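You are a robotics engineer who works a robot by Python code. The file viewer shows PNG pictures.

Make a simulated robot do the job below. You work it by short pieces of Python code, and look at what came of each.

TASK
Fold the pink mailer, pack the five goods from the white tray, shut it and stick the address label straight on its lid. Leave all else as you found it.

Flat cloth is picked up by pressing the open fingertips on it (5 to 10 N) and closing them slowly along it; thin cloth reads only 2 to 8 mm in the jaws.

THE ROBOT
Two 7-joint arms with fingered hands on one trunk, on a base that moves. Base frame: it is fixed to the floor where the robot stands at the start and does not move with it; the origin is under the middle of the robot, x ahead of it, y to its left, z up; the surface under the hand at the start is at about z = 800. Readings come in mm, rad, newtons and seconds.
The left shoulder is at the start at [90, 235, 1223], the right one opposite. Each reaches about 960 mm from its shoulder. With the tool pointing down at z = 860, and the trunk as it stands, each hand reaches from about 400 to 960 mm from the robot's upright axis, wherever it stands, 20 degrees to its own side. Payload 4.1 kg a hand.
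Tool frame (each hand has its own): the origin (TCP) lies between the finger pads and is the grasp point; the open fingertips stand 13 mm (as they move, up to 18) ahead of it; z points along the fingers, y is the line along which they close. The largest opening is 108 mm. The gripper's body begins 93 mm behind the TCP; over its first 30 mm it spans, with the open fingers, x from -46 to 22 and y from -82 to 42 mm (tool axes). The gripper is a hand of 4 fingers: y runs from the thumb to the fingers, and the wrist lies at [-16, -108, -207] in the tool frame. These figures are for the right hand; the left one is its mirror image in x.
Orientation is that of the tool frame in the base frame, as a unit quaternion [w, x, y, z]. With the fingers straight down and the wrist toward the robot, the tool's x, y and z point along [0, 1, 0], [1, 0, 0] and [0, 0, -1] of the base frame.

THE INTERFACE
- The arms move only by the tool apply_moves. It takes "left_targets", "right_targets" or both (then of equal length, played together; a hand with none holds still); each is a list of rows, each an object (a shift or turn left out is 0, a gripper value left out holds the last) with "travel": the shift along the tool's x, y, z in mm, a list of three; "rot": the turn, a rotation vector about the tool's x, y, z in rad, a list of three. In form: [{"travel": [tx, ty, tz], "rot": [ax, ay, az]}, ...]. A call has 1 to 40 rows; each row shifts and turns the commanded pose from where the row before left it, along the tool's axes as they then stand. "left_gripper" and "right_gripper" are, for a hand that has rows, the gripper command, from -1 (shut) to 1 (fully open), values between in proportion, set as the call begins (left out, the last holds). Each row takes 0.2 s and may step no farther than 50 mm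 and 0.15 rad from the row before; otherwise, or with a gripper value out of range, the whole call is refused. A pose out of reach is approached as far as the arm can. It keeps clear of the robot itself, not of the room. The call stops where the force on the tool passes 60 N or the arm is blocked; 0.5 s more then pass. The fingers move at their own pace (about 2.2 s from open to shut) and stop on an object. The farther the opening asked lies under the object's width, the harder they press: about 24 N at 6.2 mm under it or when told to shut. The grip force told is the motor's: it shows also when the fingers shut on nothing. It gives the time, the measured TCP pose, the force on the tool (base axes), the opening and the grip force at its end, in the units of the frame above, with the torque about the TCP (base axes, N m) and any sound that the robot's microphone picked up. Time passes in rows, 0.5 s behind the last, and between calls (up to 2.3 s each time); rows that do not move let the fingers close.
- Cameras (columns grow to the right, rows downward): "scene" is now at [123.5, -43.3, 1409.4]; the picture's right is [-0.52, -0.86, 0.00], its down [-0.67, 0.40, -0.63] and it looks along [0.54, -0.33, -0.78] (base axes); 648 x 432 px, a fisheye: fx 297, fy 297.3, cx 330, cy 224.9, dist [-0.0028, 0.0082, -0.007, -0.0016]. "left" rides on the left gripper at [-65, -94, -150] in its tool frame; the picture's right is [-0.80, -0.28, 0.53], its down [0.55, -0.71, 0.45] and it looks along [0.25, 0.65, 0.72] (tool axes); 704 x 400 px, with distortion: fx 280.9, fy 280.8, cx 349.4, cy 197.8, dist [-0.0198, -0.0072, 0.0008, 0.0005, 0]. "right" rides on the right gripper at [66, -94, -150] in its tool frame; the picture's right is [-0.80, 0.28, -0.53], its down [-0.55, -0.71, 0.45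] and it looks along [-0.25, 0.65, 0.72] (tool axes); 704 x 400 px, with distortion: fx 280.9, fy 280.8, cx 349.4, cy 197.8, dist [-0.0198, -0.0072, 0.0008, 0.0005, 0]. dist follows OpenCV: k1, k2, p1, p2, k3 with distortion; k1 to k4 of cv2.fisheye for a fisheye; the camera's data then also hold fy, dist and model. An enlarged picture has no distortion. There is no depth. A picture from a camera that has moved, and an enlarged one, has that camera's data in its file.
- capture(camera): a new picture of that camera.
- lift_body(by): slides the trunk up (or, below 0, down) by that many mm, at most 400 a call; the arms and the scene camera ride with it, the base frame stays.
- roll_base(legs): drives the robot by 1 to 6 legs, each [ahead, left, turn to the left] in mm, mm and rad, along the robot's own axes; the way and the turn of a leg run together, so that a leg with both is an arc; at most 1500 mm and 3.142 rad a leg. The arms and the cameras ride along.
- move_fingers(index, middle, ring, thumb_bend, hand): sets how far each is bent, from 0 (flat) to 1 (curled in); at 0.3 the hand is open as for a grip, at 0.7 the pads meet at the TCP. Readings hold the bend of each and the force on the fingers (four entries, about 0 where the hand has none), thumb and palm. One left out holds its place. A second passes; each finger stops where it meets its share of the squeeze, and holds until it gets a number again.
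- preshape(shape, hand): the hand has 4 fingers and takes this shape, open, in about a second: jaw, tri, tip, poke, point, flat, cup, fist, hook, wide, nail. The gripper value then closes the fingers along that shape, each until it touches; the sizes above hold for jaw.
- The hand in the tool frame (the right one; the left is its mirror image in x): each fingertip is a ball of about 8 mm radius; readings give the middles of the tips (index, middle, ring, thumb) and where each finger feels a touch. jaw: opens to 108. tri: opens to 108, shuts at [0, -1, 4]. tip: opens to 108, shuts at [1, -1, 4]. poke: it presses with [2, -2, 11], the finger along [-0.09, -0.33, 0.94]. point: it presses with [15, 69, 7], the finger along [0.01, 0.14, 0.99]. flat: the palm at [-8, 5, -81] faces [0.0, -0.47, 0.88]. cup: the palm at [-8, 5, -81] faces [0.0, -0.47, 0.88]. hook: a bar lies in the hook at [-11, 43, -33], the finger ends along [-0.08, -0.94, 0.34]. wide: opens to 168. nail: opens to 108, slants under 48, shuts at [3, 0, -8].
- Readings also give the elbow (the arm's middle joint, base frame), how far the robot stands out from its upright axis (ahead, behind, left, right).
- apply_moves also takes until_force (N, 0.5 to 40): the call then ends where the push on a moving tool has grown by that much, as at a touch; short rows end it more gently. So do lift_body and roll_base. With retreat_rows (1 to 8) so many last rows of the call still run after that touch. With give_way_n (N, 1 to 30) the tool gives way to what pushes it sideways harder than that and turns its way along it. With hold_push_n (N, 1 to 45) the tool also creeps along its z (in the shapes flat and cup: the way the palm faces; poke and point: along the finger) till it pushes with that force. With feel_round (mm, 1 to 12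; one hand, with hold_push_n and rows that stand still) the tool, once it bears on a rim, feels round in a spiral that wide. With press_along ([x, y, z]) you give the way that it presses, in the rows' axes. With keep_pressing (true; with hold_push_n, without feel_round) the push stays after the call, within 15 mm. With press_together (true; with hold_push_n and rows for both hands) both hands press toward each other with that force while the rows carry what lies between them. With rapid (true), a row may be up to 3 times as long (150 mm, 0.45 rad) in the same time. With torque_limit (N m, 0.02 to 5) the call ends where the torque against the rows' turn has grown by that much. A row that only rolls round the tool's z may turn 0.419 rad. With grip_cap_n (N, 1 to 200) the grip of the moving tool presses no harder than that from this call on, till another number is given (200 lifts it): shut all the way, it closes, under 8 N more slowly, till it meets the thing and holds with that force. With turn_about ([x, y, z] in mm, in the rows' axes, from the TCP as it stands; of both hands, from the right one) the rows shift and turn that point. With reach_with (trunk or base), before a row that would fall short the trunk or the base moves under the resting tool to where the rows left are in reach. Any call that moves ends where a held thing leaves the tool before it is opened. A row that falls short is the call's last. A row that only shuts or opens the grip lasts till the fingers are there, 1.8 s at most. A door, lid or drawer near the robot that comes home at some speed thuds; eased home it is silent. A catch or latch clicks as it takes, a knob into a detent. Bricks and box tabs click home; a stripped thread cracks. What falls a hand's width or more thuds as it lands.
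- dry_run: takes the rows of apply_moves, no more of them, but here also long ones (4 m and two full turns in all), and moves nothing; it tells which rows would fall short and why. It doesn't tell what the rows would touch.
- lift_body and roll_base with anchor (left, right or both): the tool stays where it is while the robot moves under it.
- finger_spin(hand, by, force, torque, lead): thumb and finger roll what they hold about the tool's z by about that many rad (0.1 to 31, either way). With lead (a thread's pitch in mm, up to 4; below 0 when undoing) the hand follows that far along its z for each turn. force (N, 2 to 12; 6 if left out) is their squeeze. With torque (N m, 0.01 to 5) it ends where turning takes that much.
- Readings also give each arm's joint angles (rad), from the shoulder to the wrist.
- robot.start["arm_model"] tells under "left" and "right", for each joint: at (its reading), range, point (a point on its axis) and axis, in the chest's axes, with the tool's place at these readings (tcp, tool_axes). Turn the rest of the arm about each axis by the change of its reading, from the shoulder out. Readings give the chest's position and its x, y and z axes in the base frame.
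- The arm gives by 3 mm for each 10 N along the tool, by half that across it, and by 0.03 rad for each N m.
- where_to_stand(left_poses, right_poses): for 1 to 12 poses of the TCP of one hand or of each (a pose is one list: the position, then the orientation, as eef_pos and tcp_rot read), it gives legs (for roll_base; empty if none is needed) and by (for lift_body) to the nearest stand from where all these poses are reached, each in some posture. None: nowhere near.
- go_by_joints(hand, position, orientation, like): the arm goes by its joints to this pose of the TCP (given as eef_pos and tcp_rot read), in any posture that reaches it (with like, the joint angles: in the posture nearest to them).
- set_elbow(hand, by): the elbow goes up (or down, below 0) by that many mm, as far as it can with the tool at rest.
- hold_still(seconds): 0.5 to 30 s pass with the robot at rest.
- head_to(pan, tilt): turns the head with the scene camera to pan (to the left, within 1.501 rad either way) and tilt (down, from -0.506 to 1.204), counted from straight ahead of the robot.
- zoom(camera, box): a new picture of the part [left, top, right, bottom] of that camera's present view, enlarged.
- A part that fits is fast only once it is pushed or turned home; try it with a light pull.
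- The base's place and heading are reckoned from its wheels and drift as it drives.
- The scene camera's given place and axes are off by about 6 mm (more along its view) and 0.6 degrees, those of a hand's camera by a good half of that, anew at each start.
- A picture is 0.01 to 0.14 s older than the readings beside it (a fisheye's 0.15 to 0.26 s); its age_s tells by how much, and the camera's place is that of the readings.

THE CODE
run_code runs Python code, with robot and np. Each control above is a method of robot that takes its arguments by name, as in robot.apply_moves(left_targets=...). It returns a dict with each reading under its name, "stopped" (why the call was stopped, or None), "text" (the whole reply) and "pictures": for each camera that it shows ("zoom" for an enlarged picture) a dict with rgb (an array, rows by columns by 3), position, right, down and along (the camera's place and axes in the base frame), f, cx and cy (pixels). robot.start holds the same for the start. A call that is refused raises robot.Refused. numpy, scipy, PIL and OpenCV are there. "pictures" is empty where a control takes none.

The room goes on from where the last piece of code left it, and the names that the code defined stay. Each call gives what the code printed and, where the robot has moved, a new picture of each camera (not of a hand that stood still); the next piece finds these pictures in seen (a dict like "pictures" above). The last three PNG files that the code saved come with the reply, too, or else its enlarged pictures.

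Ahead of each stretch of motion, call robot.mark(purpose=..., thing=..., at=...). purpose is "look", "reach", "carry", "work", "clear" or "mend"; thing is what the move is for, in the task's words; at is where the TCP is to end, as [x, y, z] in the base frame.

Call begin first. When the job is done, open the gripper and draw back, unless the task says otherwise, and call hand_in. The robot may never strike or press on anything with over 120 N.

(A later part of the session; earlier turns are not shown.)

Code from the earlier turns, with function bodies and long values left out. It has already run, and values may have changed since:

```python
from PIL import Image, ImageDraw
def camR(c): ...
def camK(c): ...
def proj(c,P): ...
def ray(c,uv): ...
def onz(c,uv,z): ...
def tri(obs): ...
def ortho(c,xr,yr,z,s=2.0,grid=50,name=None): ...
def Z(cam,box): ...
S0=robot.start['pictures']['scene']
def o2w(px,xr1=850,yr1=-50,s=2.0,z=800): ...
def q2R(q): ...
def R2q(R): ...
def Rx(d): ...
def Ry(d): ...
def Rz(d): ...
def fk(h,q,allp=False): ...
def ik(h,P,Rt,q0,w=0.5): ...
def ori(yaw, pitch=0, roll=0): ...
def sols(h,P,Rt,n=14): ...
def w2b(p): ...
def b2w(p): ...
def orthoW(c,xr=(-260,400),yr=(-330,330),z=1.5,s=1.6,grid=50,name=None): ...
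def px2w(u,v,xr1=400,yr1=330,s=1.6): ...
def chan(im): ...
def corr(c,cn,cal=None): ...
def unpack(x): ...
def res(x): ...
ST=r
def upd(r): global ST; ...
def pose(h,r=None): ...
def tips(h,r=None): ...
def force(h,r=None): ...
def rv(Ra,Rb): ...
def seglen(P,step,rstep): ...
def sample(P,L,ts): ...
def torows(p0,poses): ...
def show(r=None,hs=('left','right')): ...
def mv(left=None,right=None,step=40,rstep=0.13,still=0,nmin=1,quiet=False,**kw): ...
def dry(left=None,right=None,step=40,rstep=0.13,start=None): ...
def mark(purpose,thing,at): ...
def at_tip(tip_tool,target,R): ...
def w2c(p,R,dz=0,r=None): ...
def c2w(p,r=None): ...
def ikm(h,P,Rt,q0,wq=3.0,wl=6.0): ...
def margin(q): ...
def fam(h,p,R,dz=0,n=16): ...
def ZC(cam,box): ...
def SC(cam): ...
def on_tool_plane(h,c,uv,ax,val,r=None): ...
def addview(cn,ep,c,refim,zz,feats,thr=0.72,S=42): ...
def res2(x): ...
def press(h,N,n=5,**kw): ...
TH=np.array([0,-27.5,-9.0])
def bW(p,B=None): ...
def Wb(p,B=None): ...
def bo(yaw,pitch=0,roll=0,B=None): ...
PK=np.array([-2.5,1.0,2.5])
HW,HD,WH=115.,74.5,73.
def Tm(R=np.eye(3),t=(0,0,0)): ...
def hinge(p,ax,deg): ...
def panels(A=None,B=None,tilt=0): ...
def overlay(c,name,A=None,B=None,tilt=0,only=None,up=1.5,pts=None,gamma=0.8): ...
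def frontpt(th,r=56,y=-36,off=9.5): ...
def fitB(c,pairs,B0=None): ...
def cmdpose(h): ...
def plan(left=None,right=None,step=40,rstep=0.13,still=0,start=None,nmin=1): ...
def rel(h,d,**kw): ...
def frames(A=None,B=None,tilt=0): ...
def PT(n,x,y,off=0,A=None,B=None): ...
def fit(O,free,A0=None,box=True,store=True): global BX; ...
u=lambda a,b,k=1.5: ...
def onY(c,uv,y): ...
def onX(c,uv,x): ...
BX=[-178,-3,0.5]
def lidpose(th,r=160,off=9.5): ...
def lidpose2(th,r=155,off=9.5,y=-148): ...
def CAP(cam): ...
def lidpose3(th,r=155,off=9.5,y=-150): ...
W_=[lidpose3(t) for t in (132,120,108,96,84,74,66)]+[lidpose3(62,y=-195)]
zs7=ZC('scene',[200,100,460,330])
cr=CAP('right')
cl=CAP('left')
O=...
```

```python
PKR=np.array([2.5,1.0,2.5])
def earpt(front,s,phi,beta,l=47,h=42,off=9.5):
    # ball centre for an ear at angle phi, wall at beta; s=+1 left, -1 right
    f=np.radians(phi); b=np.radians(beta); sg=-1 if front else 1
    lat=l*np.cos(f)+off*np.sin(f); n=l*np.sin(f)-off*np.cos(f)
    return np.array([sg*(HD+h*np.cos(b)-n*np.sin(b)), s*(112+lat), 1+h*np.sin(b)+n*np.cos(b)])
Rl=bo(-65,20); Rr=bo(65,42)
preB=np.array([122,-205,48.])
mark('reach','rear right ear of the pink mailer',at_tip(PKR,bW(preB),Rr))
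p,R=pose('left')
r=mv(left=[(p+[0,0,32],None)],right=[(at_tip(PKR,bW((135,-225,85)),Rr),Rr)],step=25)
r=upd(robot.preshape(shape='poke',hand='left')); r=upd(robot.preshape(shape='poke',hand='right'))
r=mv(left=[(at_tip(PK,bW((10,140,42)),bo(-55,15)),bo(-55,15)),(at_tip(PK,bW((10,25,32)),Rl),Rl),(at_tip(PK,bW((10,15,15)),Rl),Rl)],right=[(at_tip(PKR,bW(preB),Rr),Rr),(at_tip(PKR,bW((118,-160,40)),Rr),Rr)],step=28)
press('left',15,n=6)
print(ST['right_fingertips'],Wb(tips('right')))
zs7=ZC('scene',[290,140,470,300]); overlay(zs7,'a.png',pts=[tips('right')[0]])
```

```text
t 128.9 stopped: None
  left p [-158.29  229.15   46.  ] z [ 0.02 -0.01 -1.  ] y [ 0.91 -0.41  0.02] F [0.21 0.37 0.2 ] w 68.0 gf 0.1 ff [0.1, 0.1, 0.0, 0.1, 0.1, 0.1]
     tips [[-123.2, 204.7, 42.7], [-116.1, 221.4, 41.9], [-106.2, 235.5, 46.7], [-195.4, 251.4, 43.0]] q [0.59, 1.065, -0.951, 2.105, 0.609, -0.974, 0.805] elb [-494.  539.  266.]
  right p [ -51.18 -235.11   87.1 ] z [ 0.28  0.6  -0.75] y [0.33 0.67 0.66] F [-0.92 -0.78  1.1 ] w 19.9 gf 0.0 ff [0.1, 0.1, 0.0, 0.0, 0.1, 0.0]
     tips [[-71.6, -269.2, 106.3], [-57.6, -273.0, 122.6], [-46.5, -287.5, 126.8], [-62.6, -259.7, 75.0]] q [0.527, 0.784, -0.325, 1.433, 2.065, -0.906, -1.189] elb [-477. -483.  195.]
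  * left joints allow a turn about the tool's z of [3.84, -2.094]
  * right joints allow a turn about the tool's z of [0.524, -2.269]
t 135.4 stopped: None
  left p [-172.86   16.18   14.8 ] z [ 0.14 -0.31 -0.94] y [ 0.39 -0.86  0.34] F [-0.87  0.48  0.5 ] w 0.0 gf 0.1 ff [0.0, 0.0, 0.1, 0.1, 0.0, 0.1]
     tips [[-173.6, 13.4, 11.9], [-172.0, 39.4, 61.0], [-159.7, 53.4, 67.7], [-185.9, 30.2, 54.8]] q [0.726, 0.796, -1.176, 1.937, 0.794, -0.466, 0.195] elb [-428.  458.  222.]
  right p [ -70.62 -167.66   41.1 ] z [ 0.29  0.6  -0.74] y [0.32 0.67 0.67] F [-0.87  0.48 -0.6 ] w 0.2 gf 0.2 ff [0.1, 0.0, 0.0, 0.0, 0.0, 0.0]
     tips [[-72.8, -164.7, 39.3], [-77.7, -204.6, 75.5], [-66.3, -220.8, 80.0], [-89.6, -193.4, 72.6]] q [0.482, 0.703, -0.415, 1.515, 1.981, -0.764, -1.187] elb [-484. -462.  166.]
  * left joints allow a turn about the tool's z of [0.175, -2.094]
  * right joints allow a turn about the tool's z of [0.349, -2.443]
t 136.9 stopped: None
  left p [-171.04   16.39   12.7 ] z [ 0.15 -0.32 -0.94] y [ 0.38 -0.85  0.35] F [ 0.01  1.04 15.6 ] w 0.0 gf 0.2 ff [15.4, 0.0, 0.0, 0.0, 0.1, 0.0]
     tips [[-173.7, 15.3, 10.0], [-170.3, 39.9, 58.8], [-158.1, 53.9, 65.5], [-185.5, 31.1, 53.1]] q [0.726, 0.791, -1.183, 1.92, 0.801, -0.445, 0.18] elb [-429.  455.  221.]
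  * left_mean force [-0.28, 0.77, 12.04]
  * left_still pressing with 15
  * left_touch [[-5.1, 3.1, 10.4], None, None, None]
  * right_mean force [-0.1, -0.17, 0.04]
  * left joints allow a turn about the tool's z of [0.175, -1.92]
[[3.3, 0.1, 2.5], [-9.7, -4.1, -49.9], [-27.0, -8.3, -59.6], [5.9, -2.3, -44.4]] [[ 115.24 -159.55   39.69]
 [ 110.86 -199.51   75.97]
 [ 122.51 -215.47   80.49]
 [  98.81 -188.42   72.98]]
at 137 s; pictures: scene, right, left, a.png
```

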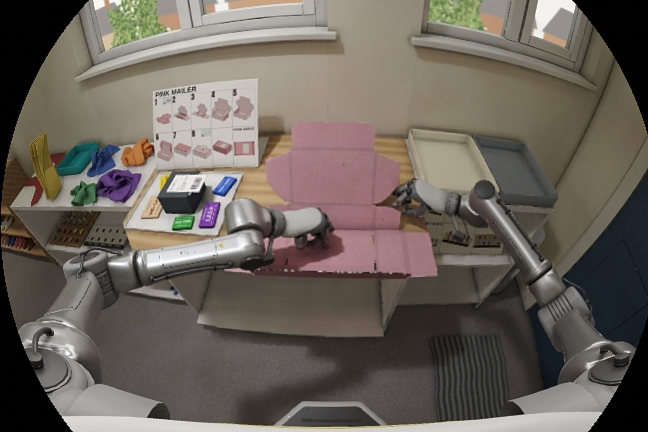

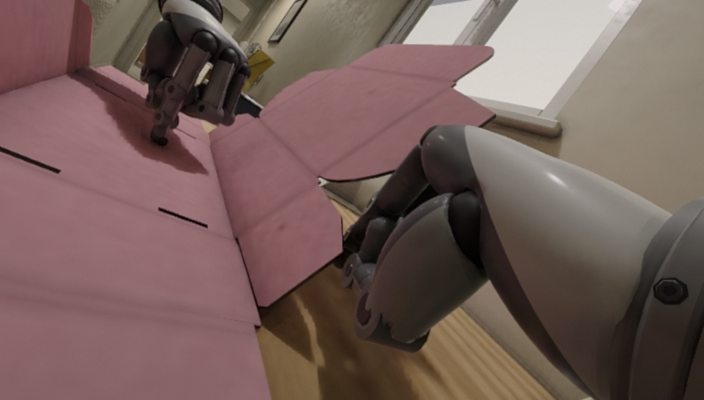

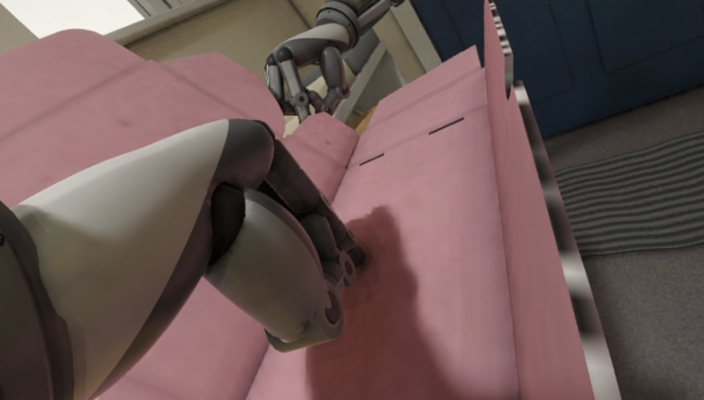

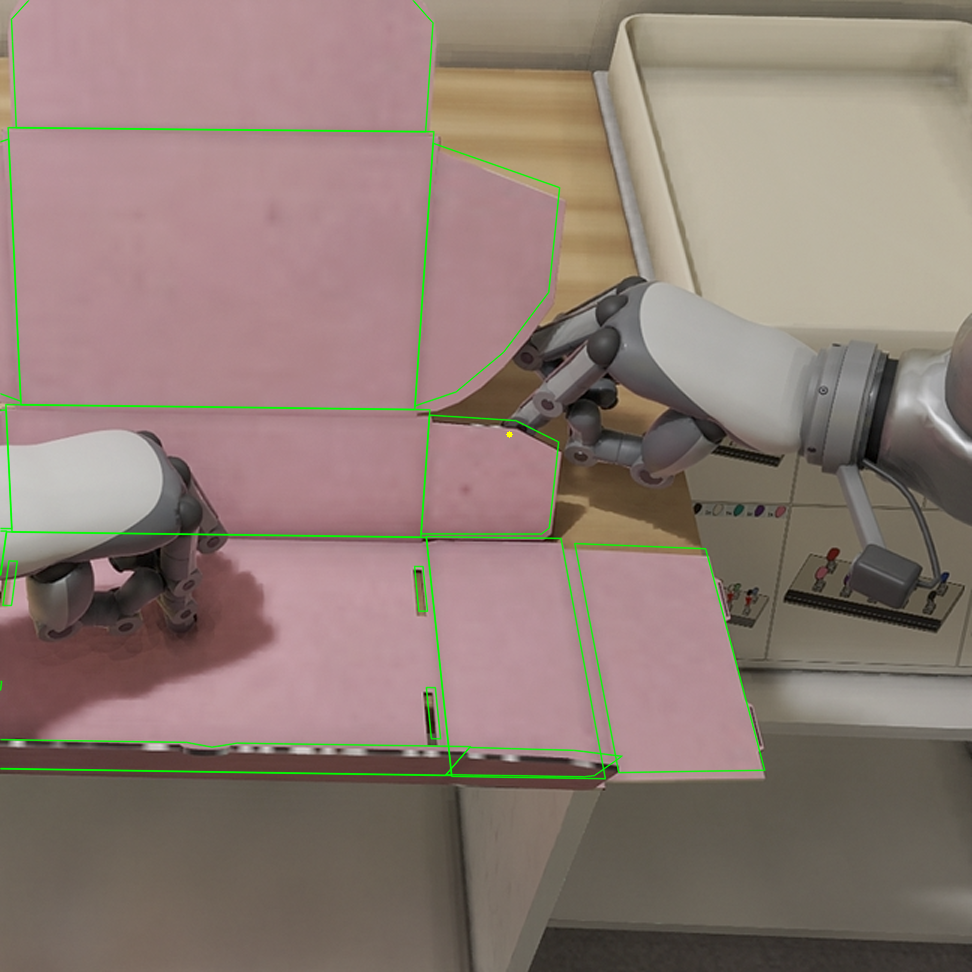

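```python
BX=[-187,-4.5,-1.4]
def earpath(front,s,phis,bet,Rf,pk,l=50,h=42):
    out=[]
    for f in phis:
        R_=Rf(f); out.append((at_tip(pk,bW(earpt(front,s,f,np.interp(f,*bet),l=np.interp(f,[0,90],[l+2,l-3]),h=h)),R_),R_))
    return out
betB=([0,15,40,70,90,115,135],[66,78,83,78,69,62,58])
W_=earpath(False,-1,[0,8,16,28,40,52,64,76,88],betB,lambda f:bo(65,np.interp(f,[0,10,60,135],[45,47,42,30])),PKR)
mark('work','rear right ear of the pink mailer (fold it in)',W_[-1][0])
r=mv(right=W_,step=9,still=2)
zs7=ZC('scene',[290,140,470,300]); overlay(zs7,'a.png',A=dict(B=70,eBR=88),pts=[tips('right')[0]],only=['B','eB','base','lid','f'])
```

```text
t 140.9 stopped: None
  right p [-141.95 -130.79   58.1 ] z [ 0.28  0.55 -0.79] y [0.35 0.71 0.61] F [ 0.21 -1.81  0.1 ] w 0.2 gf 0.0 ff [1.0, 0.0, 0.1, 0.1, 0.1, 0.0]
     tips [[-141.0, -126.3, 56.6], [-148.5, -165.4, 95.0], [-137.2, -181.4, 100.1], [-160.3, -154.1, 91.7]] q [0.433, 0.881, -0.644, 1.899, 1.709, -0.464, -0.778] elb [-513. -515.  194.]
  * left_mean force [-0.75, 3.36, 15.22]
  * left_still pressing with 15
  * left_touch [[-5.6, 5.1, 12.1], None, None, None]
  * right_mean force [-0.25, -1.11, 0.07]
  * right_touch [[5.9, 6.5, 13.0], None, None, None]
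  * right joints allow a turn about the tool's z of [0.0, -6.283]
at 141 s; pictures: scene, right, a.png
```

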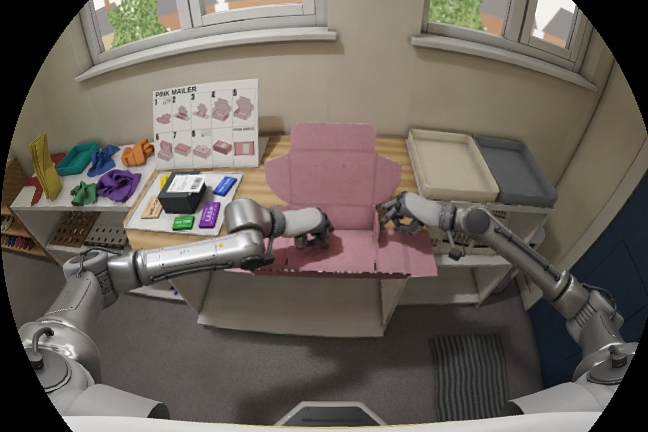

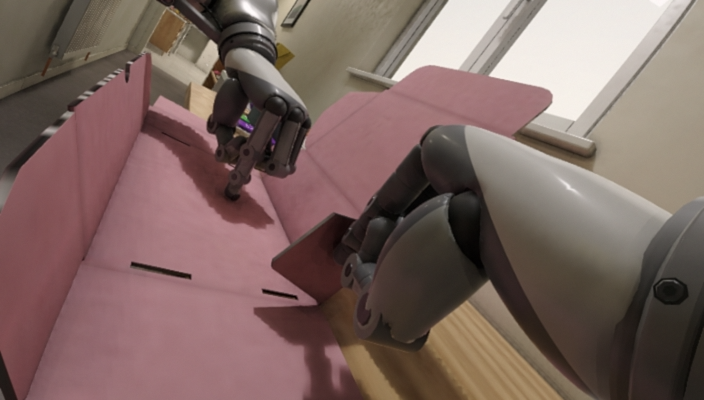

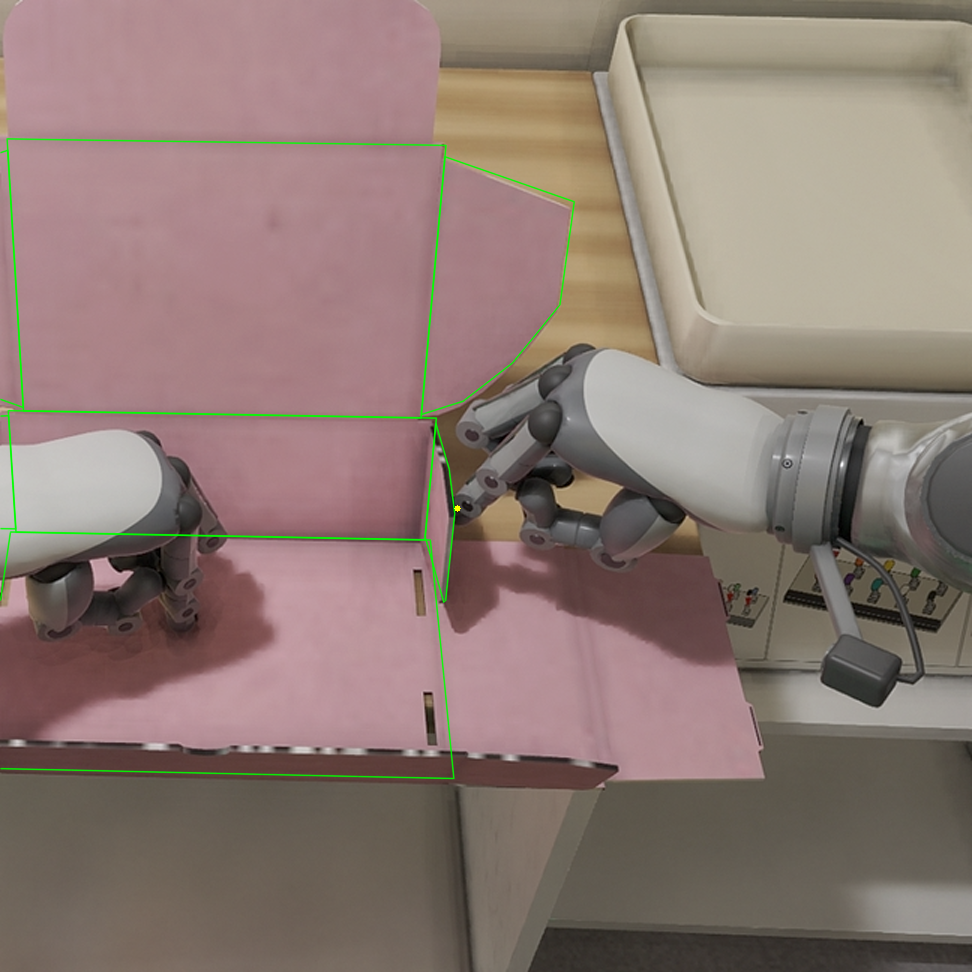

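```python
RfB=lambda f:bo(np.interp(f,[88,135],[65,50]),np.interp(f,[0,10,60,135],[45,47,42,28]))
W_=earpath(False,-1,[100,112,124,134],betB,RfB,PKR)
mark('work','rear right ear of the pink mailer (over-fold it)',W_[-1][0])
r=mv(right=W_,step=8,still=3)
zs8=ZC('scene',[290,140,470,300]); overlay(zs8,'b.png',A=dict(B=60,eBR=134),pts=[tips('right')[0]],only=['B','eB','base','lid','f'])
```

```text
t 143.0 stopped: None
  right p [-126.43  -96.38   59.4 ] z [ 0.31  0.36 -0.88] y [0.58 0.67 0.47] F [-0.27 -0.49  1.6 ] w 0.2 gf 0.1 ff [0.7, 0.0, 0.0, 0.0, 0.0, 0.0]
     tips [[-128.6, -94.0, 56.1], [-136.8, -123.2, 101.5], [-129.2, -140.8, 108.1], [-145.9, -109.8, 97.5]] q [0.396, 0.677, -0.661, 1.983, 0.723, -0.653, 0.08] elb [-510. -455.  140.]
  * left_mean force [-1.19, 2.3, 14.82]
  * left_still pressing with 15
  * left_touch [[-5.0, 4.7, 10.7], None, None, None]
  * right_mean force [-0.37, -0.76, 0.81]
  * right_touch [[4.9, 3.0, 10.7], None, None, None]
  * right joints allow a turn about the tool's z of [1.396, -5.061]
at 143 s; pictures: scene, right, b.png
```

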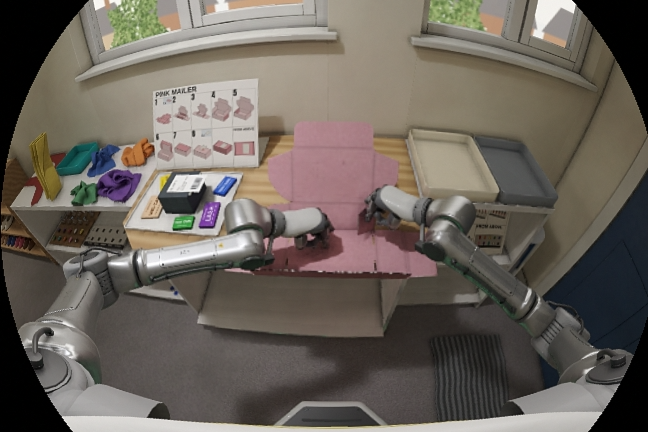

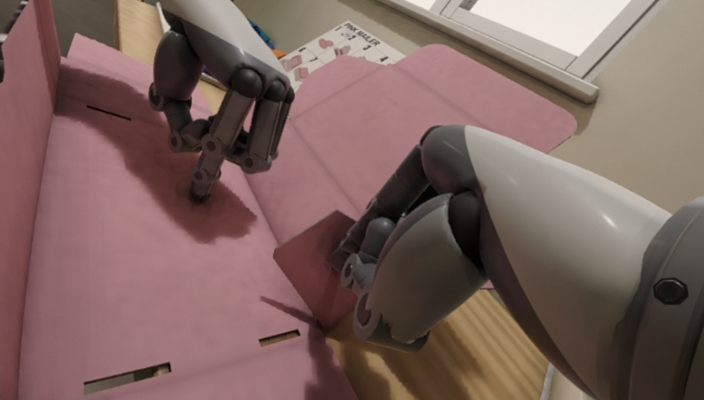

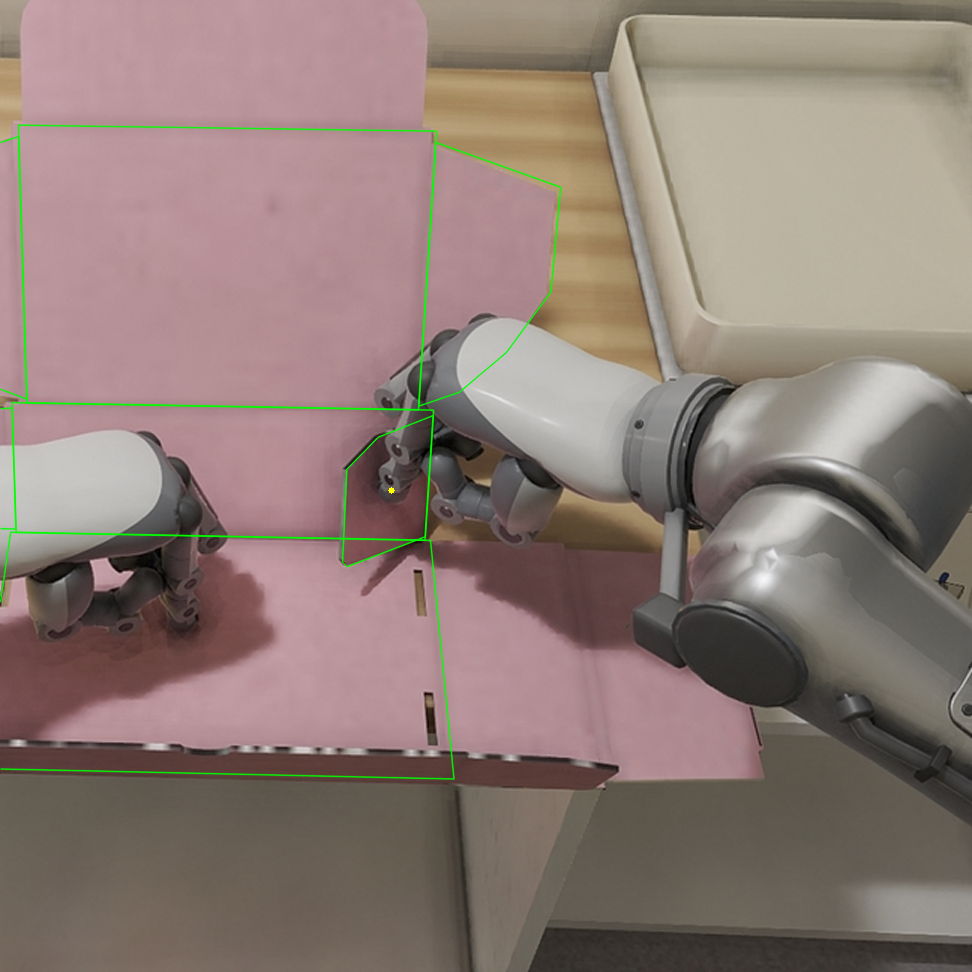

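```python
RfF=lambda f:bo(np.interp(f,[0,135],[82,95]),30)
def tp(pk,pb,R_): return (at_tip(pk,bW(pb),R_),R_)
W_=earpath(False,-1,[115,95,75,58],([58,134],[64,60]),RfB,PKR)+[tp(PKR,(30,-178,58),bo(70,35)),tp(PKR,(-40,-207,52),bo(78,32)),tp(PKR,(-105,-205,46),RfF(0)),tp(PKR,(-118,-185,44),RfF(0)),tp(PKR,(-113,-165,43),RfF(0))]
mark('reach','front right ear of the pink mailer',W_[-1][0])
r=mv(right=W_,step=20)
zs8=ZC('scene',[290,140,470,300]); overlay(zs8,'b.png',A=dict(B=62,eBR=72),pts=[tips('right')[0]],only=['B','eB','base','lid','f','F','eF'])
```

```text
t 146.6 stopped: None
  right p [-300.68 -170.38   45.5 ] z [ 0.09  0.5  -0.86] y [0.15 0.85 0.5 ] F [-0.48 -0.14 -0.6 ] w 0.2 gf 0.1 ff [0.0, 0.0, 0.0, 0.0, 0.1, 0.0]
     tips [[-302.7, -168.5, 43.3], [-296.1, -200.3, 86.6], [-280.5, -211.6, 92.9], [-310.7, -193.4, 82.7]] q [0.293, 1.15, -0.66, 2.169, 1.965, -0.604, -1.035] elb [-574. -576.  257.]
  * left_still pressing with 15
  * left_touch [[-4.9, 3.7, 12.0], None, None, None]
  * right joints allow a turn about the tool's z of [0.175, -4.189]
at 147 s; pictures: scene, right, b.png
```

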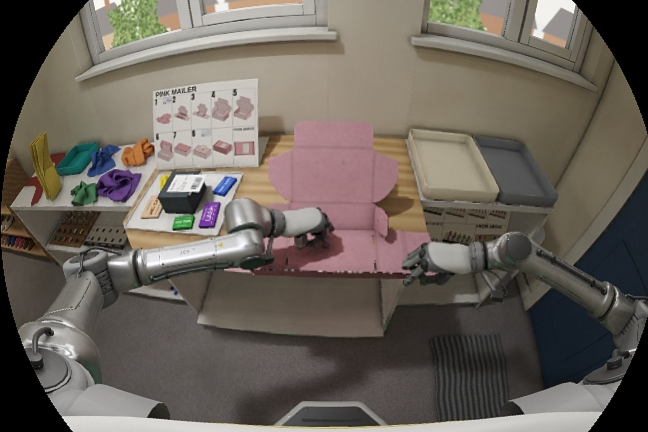

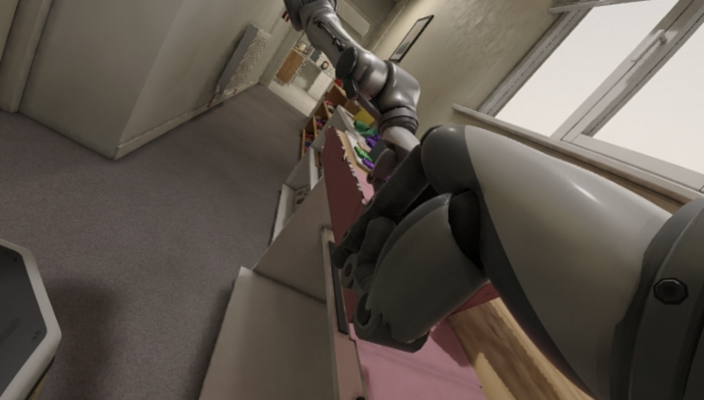

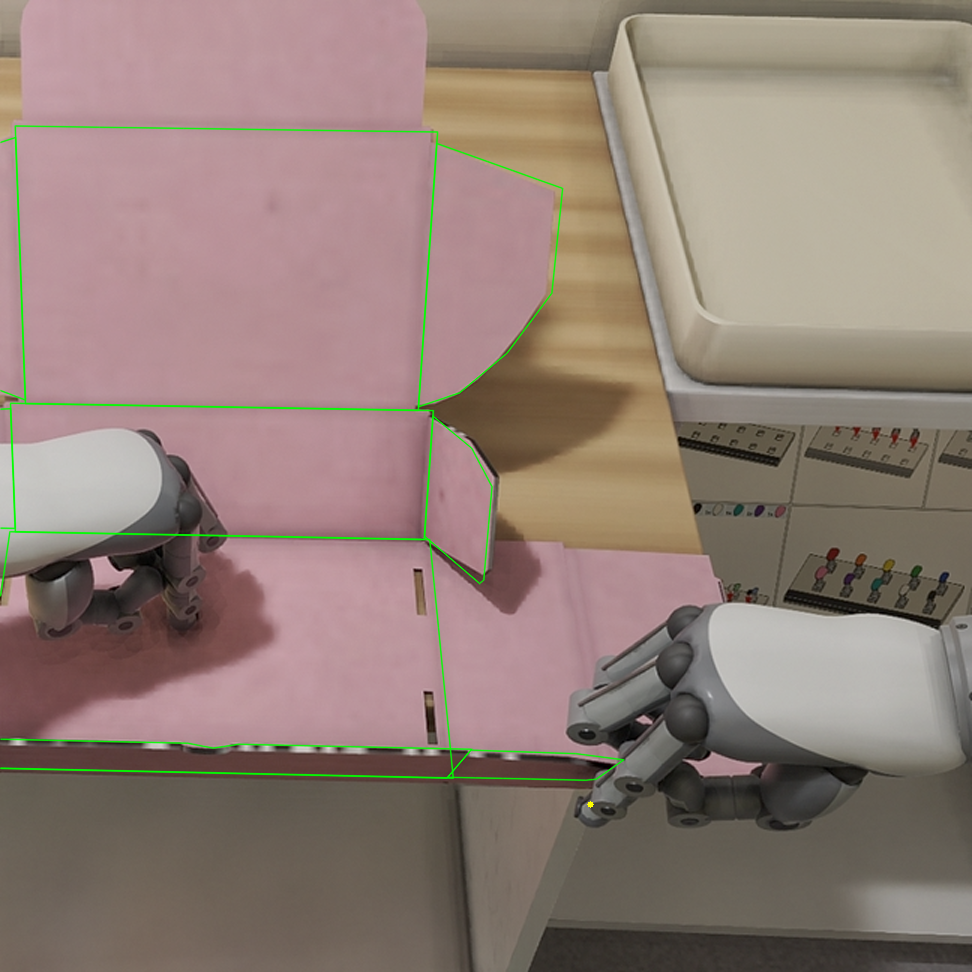

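```python
betF=([0,15,40,70,90,115,135],[70,82,87,82,74,67,63])
W_=earpath(True,-1,[0,8,16,28,40,52,64,76,88,100,112,124,134],betF,RfF,PKR,h=44)
mark('work','front right ear of the pink mailer (fold it in)',W_[-1][0])
r=mv(right=W_,step=10,still=3)
zs8=ZC('scene',[290,140,470,300]); overlay(zs8,'b.png',A=dict(B=62,eBR=70,F=65,eFR=134),pts=[tips('right')[0]],only=['B','eB','base','F','eF'])
```

```text
t 150.7 stopped: None
  right p [-245.39  -88.57   59.2 ] z [-0.04  0.49 -0.87] y [-0.05  0.87  0.49] F [ 0.95 -0.77  0.2 ] w 0.2 gf 0.1 ff [0.7, 0.0, 0.0, 0.0, 0.0, 0.0]
     tips [[-247.6, -86.0, 57.7], [-233.7, -116.1, 100.5], [-215.8, -123.4, 106.8], [-249.5, -112.8, 96.7]] q [0.571, 0.899, -0.744, 1.943, 1.97, -0.864, -1.042] elb [-476. -510.  226.]
  * left_mean force [-0.85, 3.13, 15.52]
  * left_still pressing with 15
  * left_touch [[-5.3, 4.1, 12.0], None, None, None]
  * right_mean force [-0.25, -1.06, 0.38]
  * right_touch [[5.0, 4.1, 11.8], None, None, None]
  * right joints allow a turn about the tool's z of [0.349, -2.793]
at 151 s; pictures: scene, right, b.png
```

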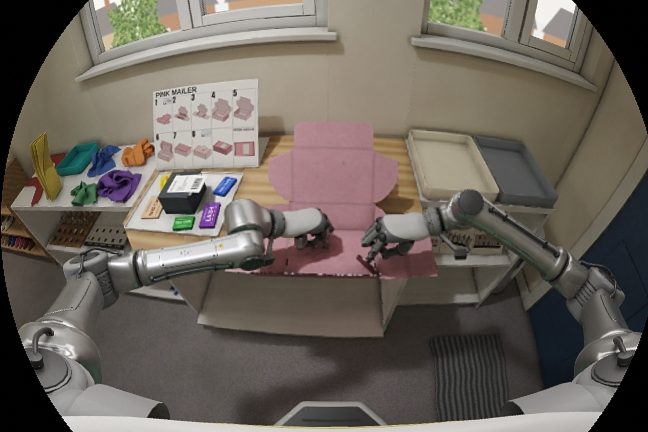

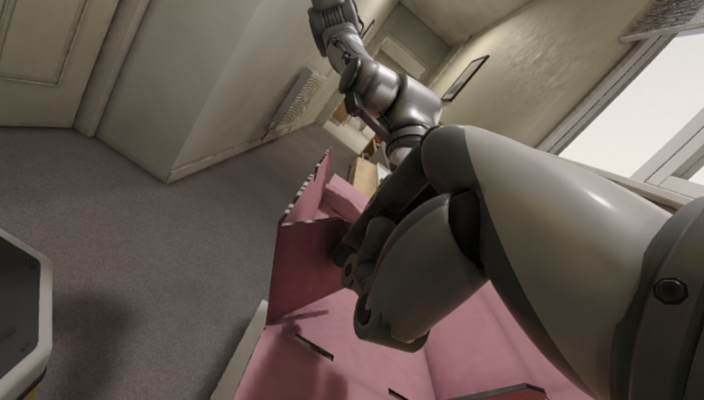

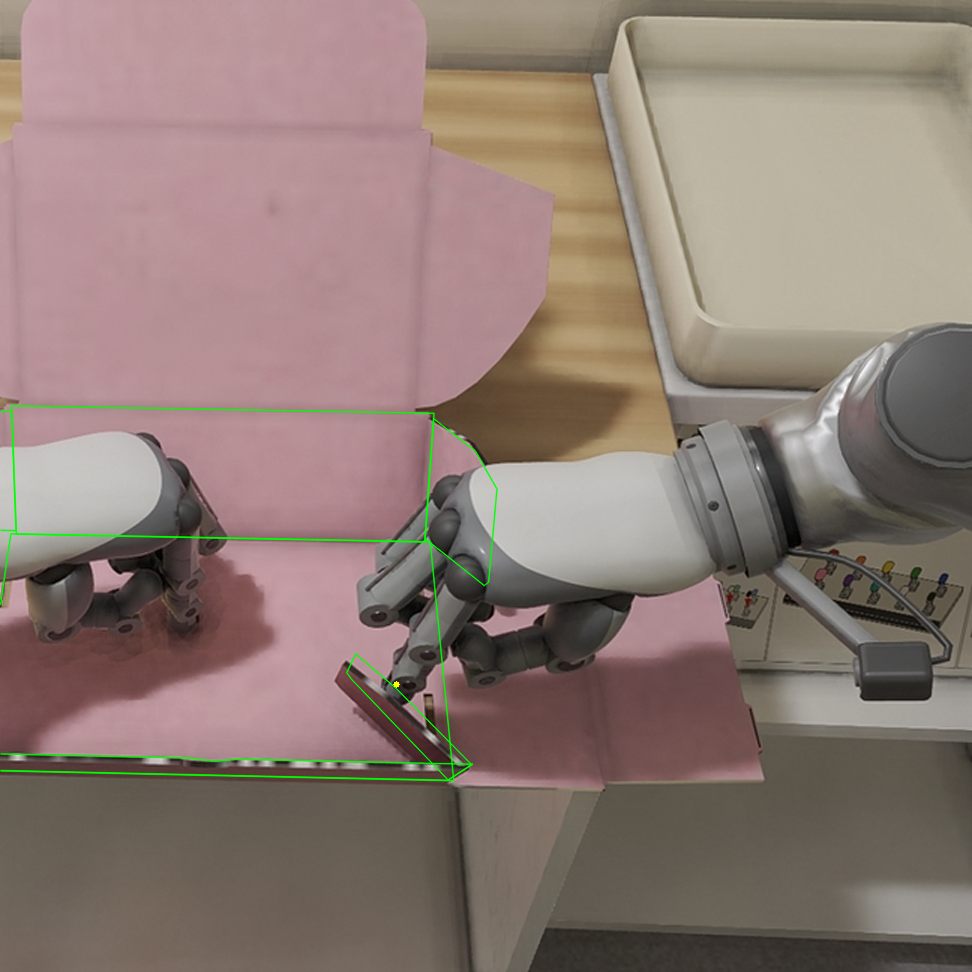

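```python
print('dispenser foot',b2w(onz(corr(S0,'scene'),[(196,277),(234,271)],803)))
W_=earpath(True,-1,[115,95,75,62],([58,134],[68,64]),RfF,PKR,h=46)+[tp(PKR,(-40,-150,100),bo(80,28))]
mark('clear','front right ear of the pink mailer',W_[-1][0])
r=mv(right=W_,step=20)
Rh=bo(65,20); RlB=bo(-65,45)
L=[tp(PK,(12,20,35),bo(-65,20)),tp(PK,(10,110,48),bo(-65,28)),tp(PK,(35,215,55),bo(-65,38)),tp(PK,(118,212,50),RlB),tp(PK,(124,195,44),RlB),tp(PK,(118,164,40),RlB)]
Rw=[tp(PKR,(-25,-125,112),bo(75,25)),tp(PKR,(0,-55,100),bo(68,20)),tp(PKR,(10,-15,60),Rh),tp(PKR,(10,-15,15),Rh)]
d=dry(left=L,right=Rw,step=25); assert 'short' not in d['text']
mark('reach','rear left ear of the pink mailer',L[-1][0])
r=mv(left=L,right=Rw,step=25)
press('right',15,n=6)
zs7=ZC('scene',[190,130,450,320]); overlay(zs7,'a.png',A=dict(B=62,eBR=70,F=68,eFR=70),pts=[tips('left')[0]])
```

```text
dispenser foot [[-45.6  507.39   3.  ]
 [-50.07 407.12   3.  ]]
t 152.4 stopped: None
  right p [-228.35 -158.9   101.3 ] z [ 0.1   0.47 -0.88] y [0.17 0.86 0.48] F [ 0.25  0.59 -0.2 ] w 0.2 gf 0.0 ff [0.0, 0.0, 0.0, 0.0, 0.1, 0.1]
     tips [[-229.7, -156.6, 98.3], [-224.3, -187.6, 143.3], [-209.0, -199.1, 149.8], [-238.8, -180.4, 139.3]] q [0.506, 1.126, -0.684, 2.094, 1.92, -0.651, -0.838] elb [-519. -565.  273.]
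  * left_still pressing with 15
  * left_touch [[-4.7, 3.9, 11.9], None, None, None]
  * right joints allow a turn about the tool's z of [0.175, -2.967]
15 rows: every row is in reach
left fingertips at the last pose, as now bent (base frame): [[449.0, -248.0, 839.0], [456.0, -206.0, 874.0], [472.0, -195.0, 877.0], [441.0, -213.0, 869.0]]
right fingertips at the last pose, as now bent (base frame): [[291.0, -387.0, 814.0], [285.0, -411.0, 863.0], [293.0, -428.0, 871.0], [276.0, -398.0, 858.0]]
t 156.6 stopped: None
  left p [-63.88 162.9   39.8 ] z [ 0.27 -0.65 -0.71] y [ 0.29 -0.65  0.7 ] F [-0.43  0.4  -0.1 ] w 0.0 gf 0.0 ff [0.0, 0.0, 0.0, 0.1, 0.0, 0.1]
     tips [[-65.4, 158.3, 37.2], [-69.1, 202.1, 73.1], [-57.4, 217.8, 75.9], [-83.6, 191.6, 68.8]] q [1.168, 0.935, -1.981, 1.415, 0.993, 0.826, 0.349] elb [-372.  470.  350.]
  right p [-176.6   -22.65   15.6 ] z [ 0.15  0.3  -0.94] y [0.42 0.84 0.34] F [ 0.48 -0.59 -0.9 ] w 0.2 gf 0.0 ff [0.0, 0.1, 0.0, 0.0, 0.0, 0.1]
     tips [[-177.5, -20.5, 12.3], [-177.2, -45.5, 61.2], [-165.0, -59.7, 68.9], [-189.6, -35.4, 56.6]] q [0.572, 0.696, -0.958, 1.967, 0.813, -0.656, 0.056] elb [-459. -448.  171.]
  * left joints allow a turn about the tool's z of [3.665, -1.396]
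  * right joints allow a turn about the tool's z of [1.571, -4.887]
t 158.3 stopped: None
  right p [-176.87  -20.96   12.7 ] z [ 0.15  0.31 -0.94] y [0.42 0.84 0.34] F [-2.14 -2.69 14.5 ] w 0.2 gf 0.0 ff [14.6, 0.0, 0.0, 0.0, 0.0, 0.1]
     tips [[-177.8, -18.8, 9.4], [-177.5, -44.0, 58.2], [-165.2, -58.2, 65.9], [-189.9, -33.9, 53.6]] q [0.571, 0.695, -0.962, 1.951, 0.822, -0.635, 0.04] elb [-460. -447.  170.]
  * left_mean force [0.19, 0.03, 0.21]
  * right_mean force [-2.15, -0.99, 12.8]
  * right_still pressing with 15
  * right_touch [[4.7, 3.2, 11.2], None, None, None]
  * right joints allow a turn about the tool's z of [1.571, -4.887]
at 158 s; pictures: scene, right, left, a.png
```

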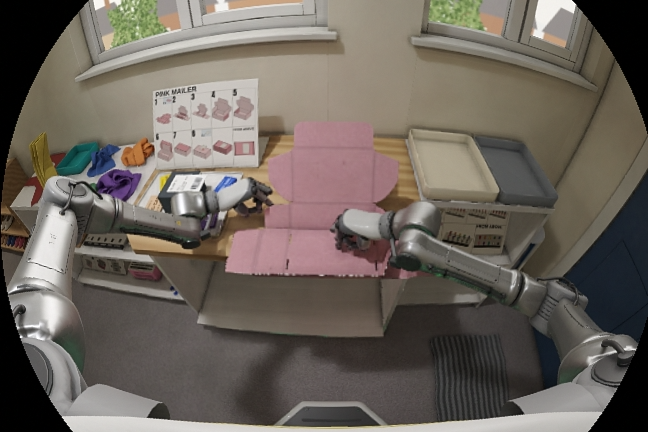

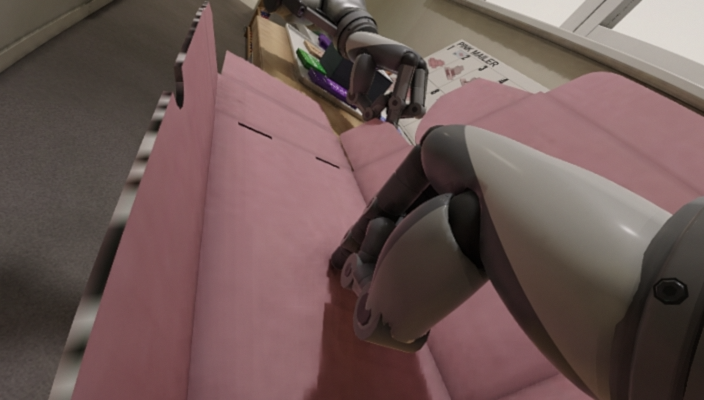

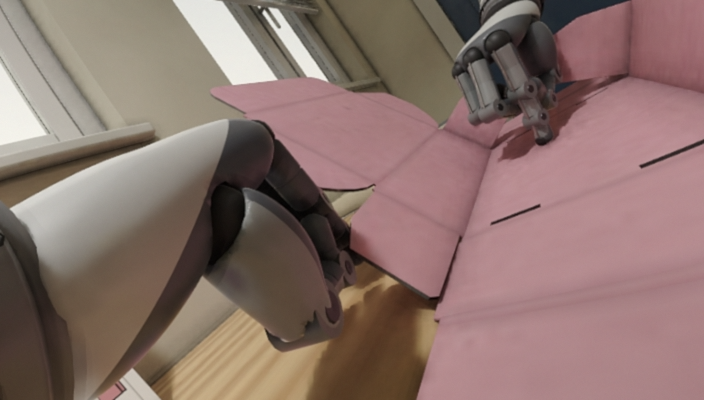

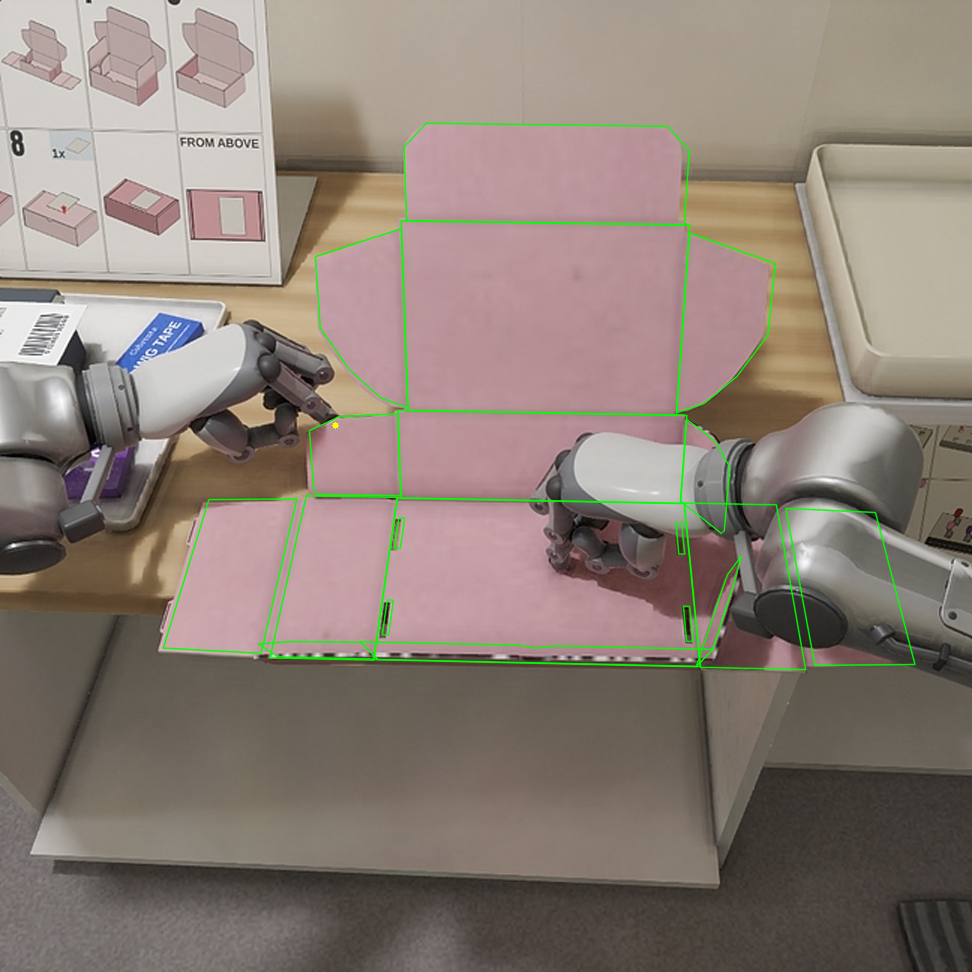

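```python
LfB=lambda f:bo(-np.interp(f,[88,135],[65,50]),np.interp(f,[0,10,60,135],[45,47,42,28]))
LfF=lambda f:bo(-np.interp(f,[0,135],[82,95]),30)
betB=([0,15,40,70,90,115,135],[65,77,82,77,68,61,57])
W_=earpath(False,1,[0,8,16,28,40,52,64,76,88,100,112,124,135],betB,LfB,PK)
d=dry(left=W_,step=10); assert 'short' not in d['text']
mark('work','rear left ear of the pink mailer (fold it in)',W_[-1][0])
r=mv(left=W_,step=10,still=3)
zs8=ZC('scene',[200,140,400,310]); overlay(zs8,'a.png',A=dict(B=59,eBL=135),pts=[tips('left')[0]],only=['B','eBL','base'])
W_=earpath(False,1,[115,95,75,58],([58,134],[63,59]),LfB,PK)+[tp(PK,(30,178,58),bo(-70,35)),tp(PK,(-40,207,52),bo(-78,32)),tp(PK,(-108,205,46),LfF(0)),tp(PK,(-121,187,43),LfF(0)),tp(PK,(-117,165,41),LfF(0))]
d=dry(left=W_,step=20); assert 'short' not in d['text']
mark('reach','front left ear of the pink mailer',W_[-1][0])
r=mv(left=W_,step=20)
zs7=ZC('scene',[200,140,400,310]); overlay(zs7,'b.png',A=dict(B=61,eBL=70,F=65),pts=[tips('left')[0]],only=['B','eBL','base','F','eFL'])
```

```text
15 rows: every row is in reach
left fingertips at the last pose, as now bent (base frame): [[374.0, -310.0, 856.0], [374.0, -277.0, 902.0], [387.0, -264.0, 907.0], [360.0, -286.0, 896.0]]
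t 163.0 stopped: None
  left p [-119.95   81.29   59.  ] z [ 0.29 -0.37 -0.88] y [ 0.55 -0.69  0.47] F [-0.99  0.55  0.9 ] w 0.0 gf 0.1 ff [0.7, 0.0, 0.0, 0.0, 0.0, 0.0]
     tips [[-120.3, 77.4, 55.8], [-128.7, 108.9, 101.9], [-120.7, 126.1, 107.4], [-140.7, 96.0, 96.5]] q [1.475, 0.93, -1.974, 1.937, 2.496, 0.447, -0.866] elb [-340.  436.  452.]
  * left_mean force [-0.16, 0.58, 0.36]
  * left_touch [[-5.4, 5.3, 12.1], None, None, None]
  * right_mean force [-3.81, -0.94, 15.6]
  * right_still pressing with 15
  * right_touch [[4.7, 4.2, 12.1], None, None, None]
  * left joints allow a turn about the tool's z of [0.349, -0.524]
16 rows: every row is in reach
left fingertips at the last pose, as now bent (base frame): [[225.0, -177.0, 840.0], [242.0, -149.0, 885.0], [260.0, -145.0, 890.0], [226.0, -150.0, 879.0]]
t 167.1 stopped: None
  left p [-299.07  165.37   41.8 ] z [ 0.06 -0.5  -0.87] y [ 0.1  -0.86  0.5 ] F [-0.32  0.74  0.2 ] w 0.0 gf 0.2 ff [0.1, 0.1, 0.1, 0.0, 0.0, 0.1]
     tips [[-300.9, 163.5, 39.3], [-292.2, 194.9, 83.7], [-276.4, 205.6, 89.0], [-307.2, 189.5, 78.0]] q [1.187, 1.276, -2.084, 2.079, 0.681, 0.466, 0.204] elb [-450.  552.  416.]
  * right_still pressing with 15
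  * right_touch [[4.8, 3.5, 11.4], None, None, None]
  * left joints allow a turn about the tool's z of [4.189, -0.349]
at 167 s; pictures: scene, left, a.png, b.png
```

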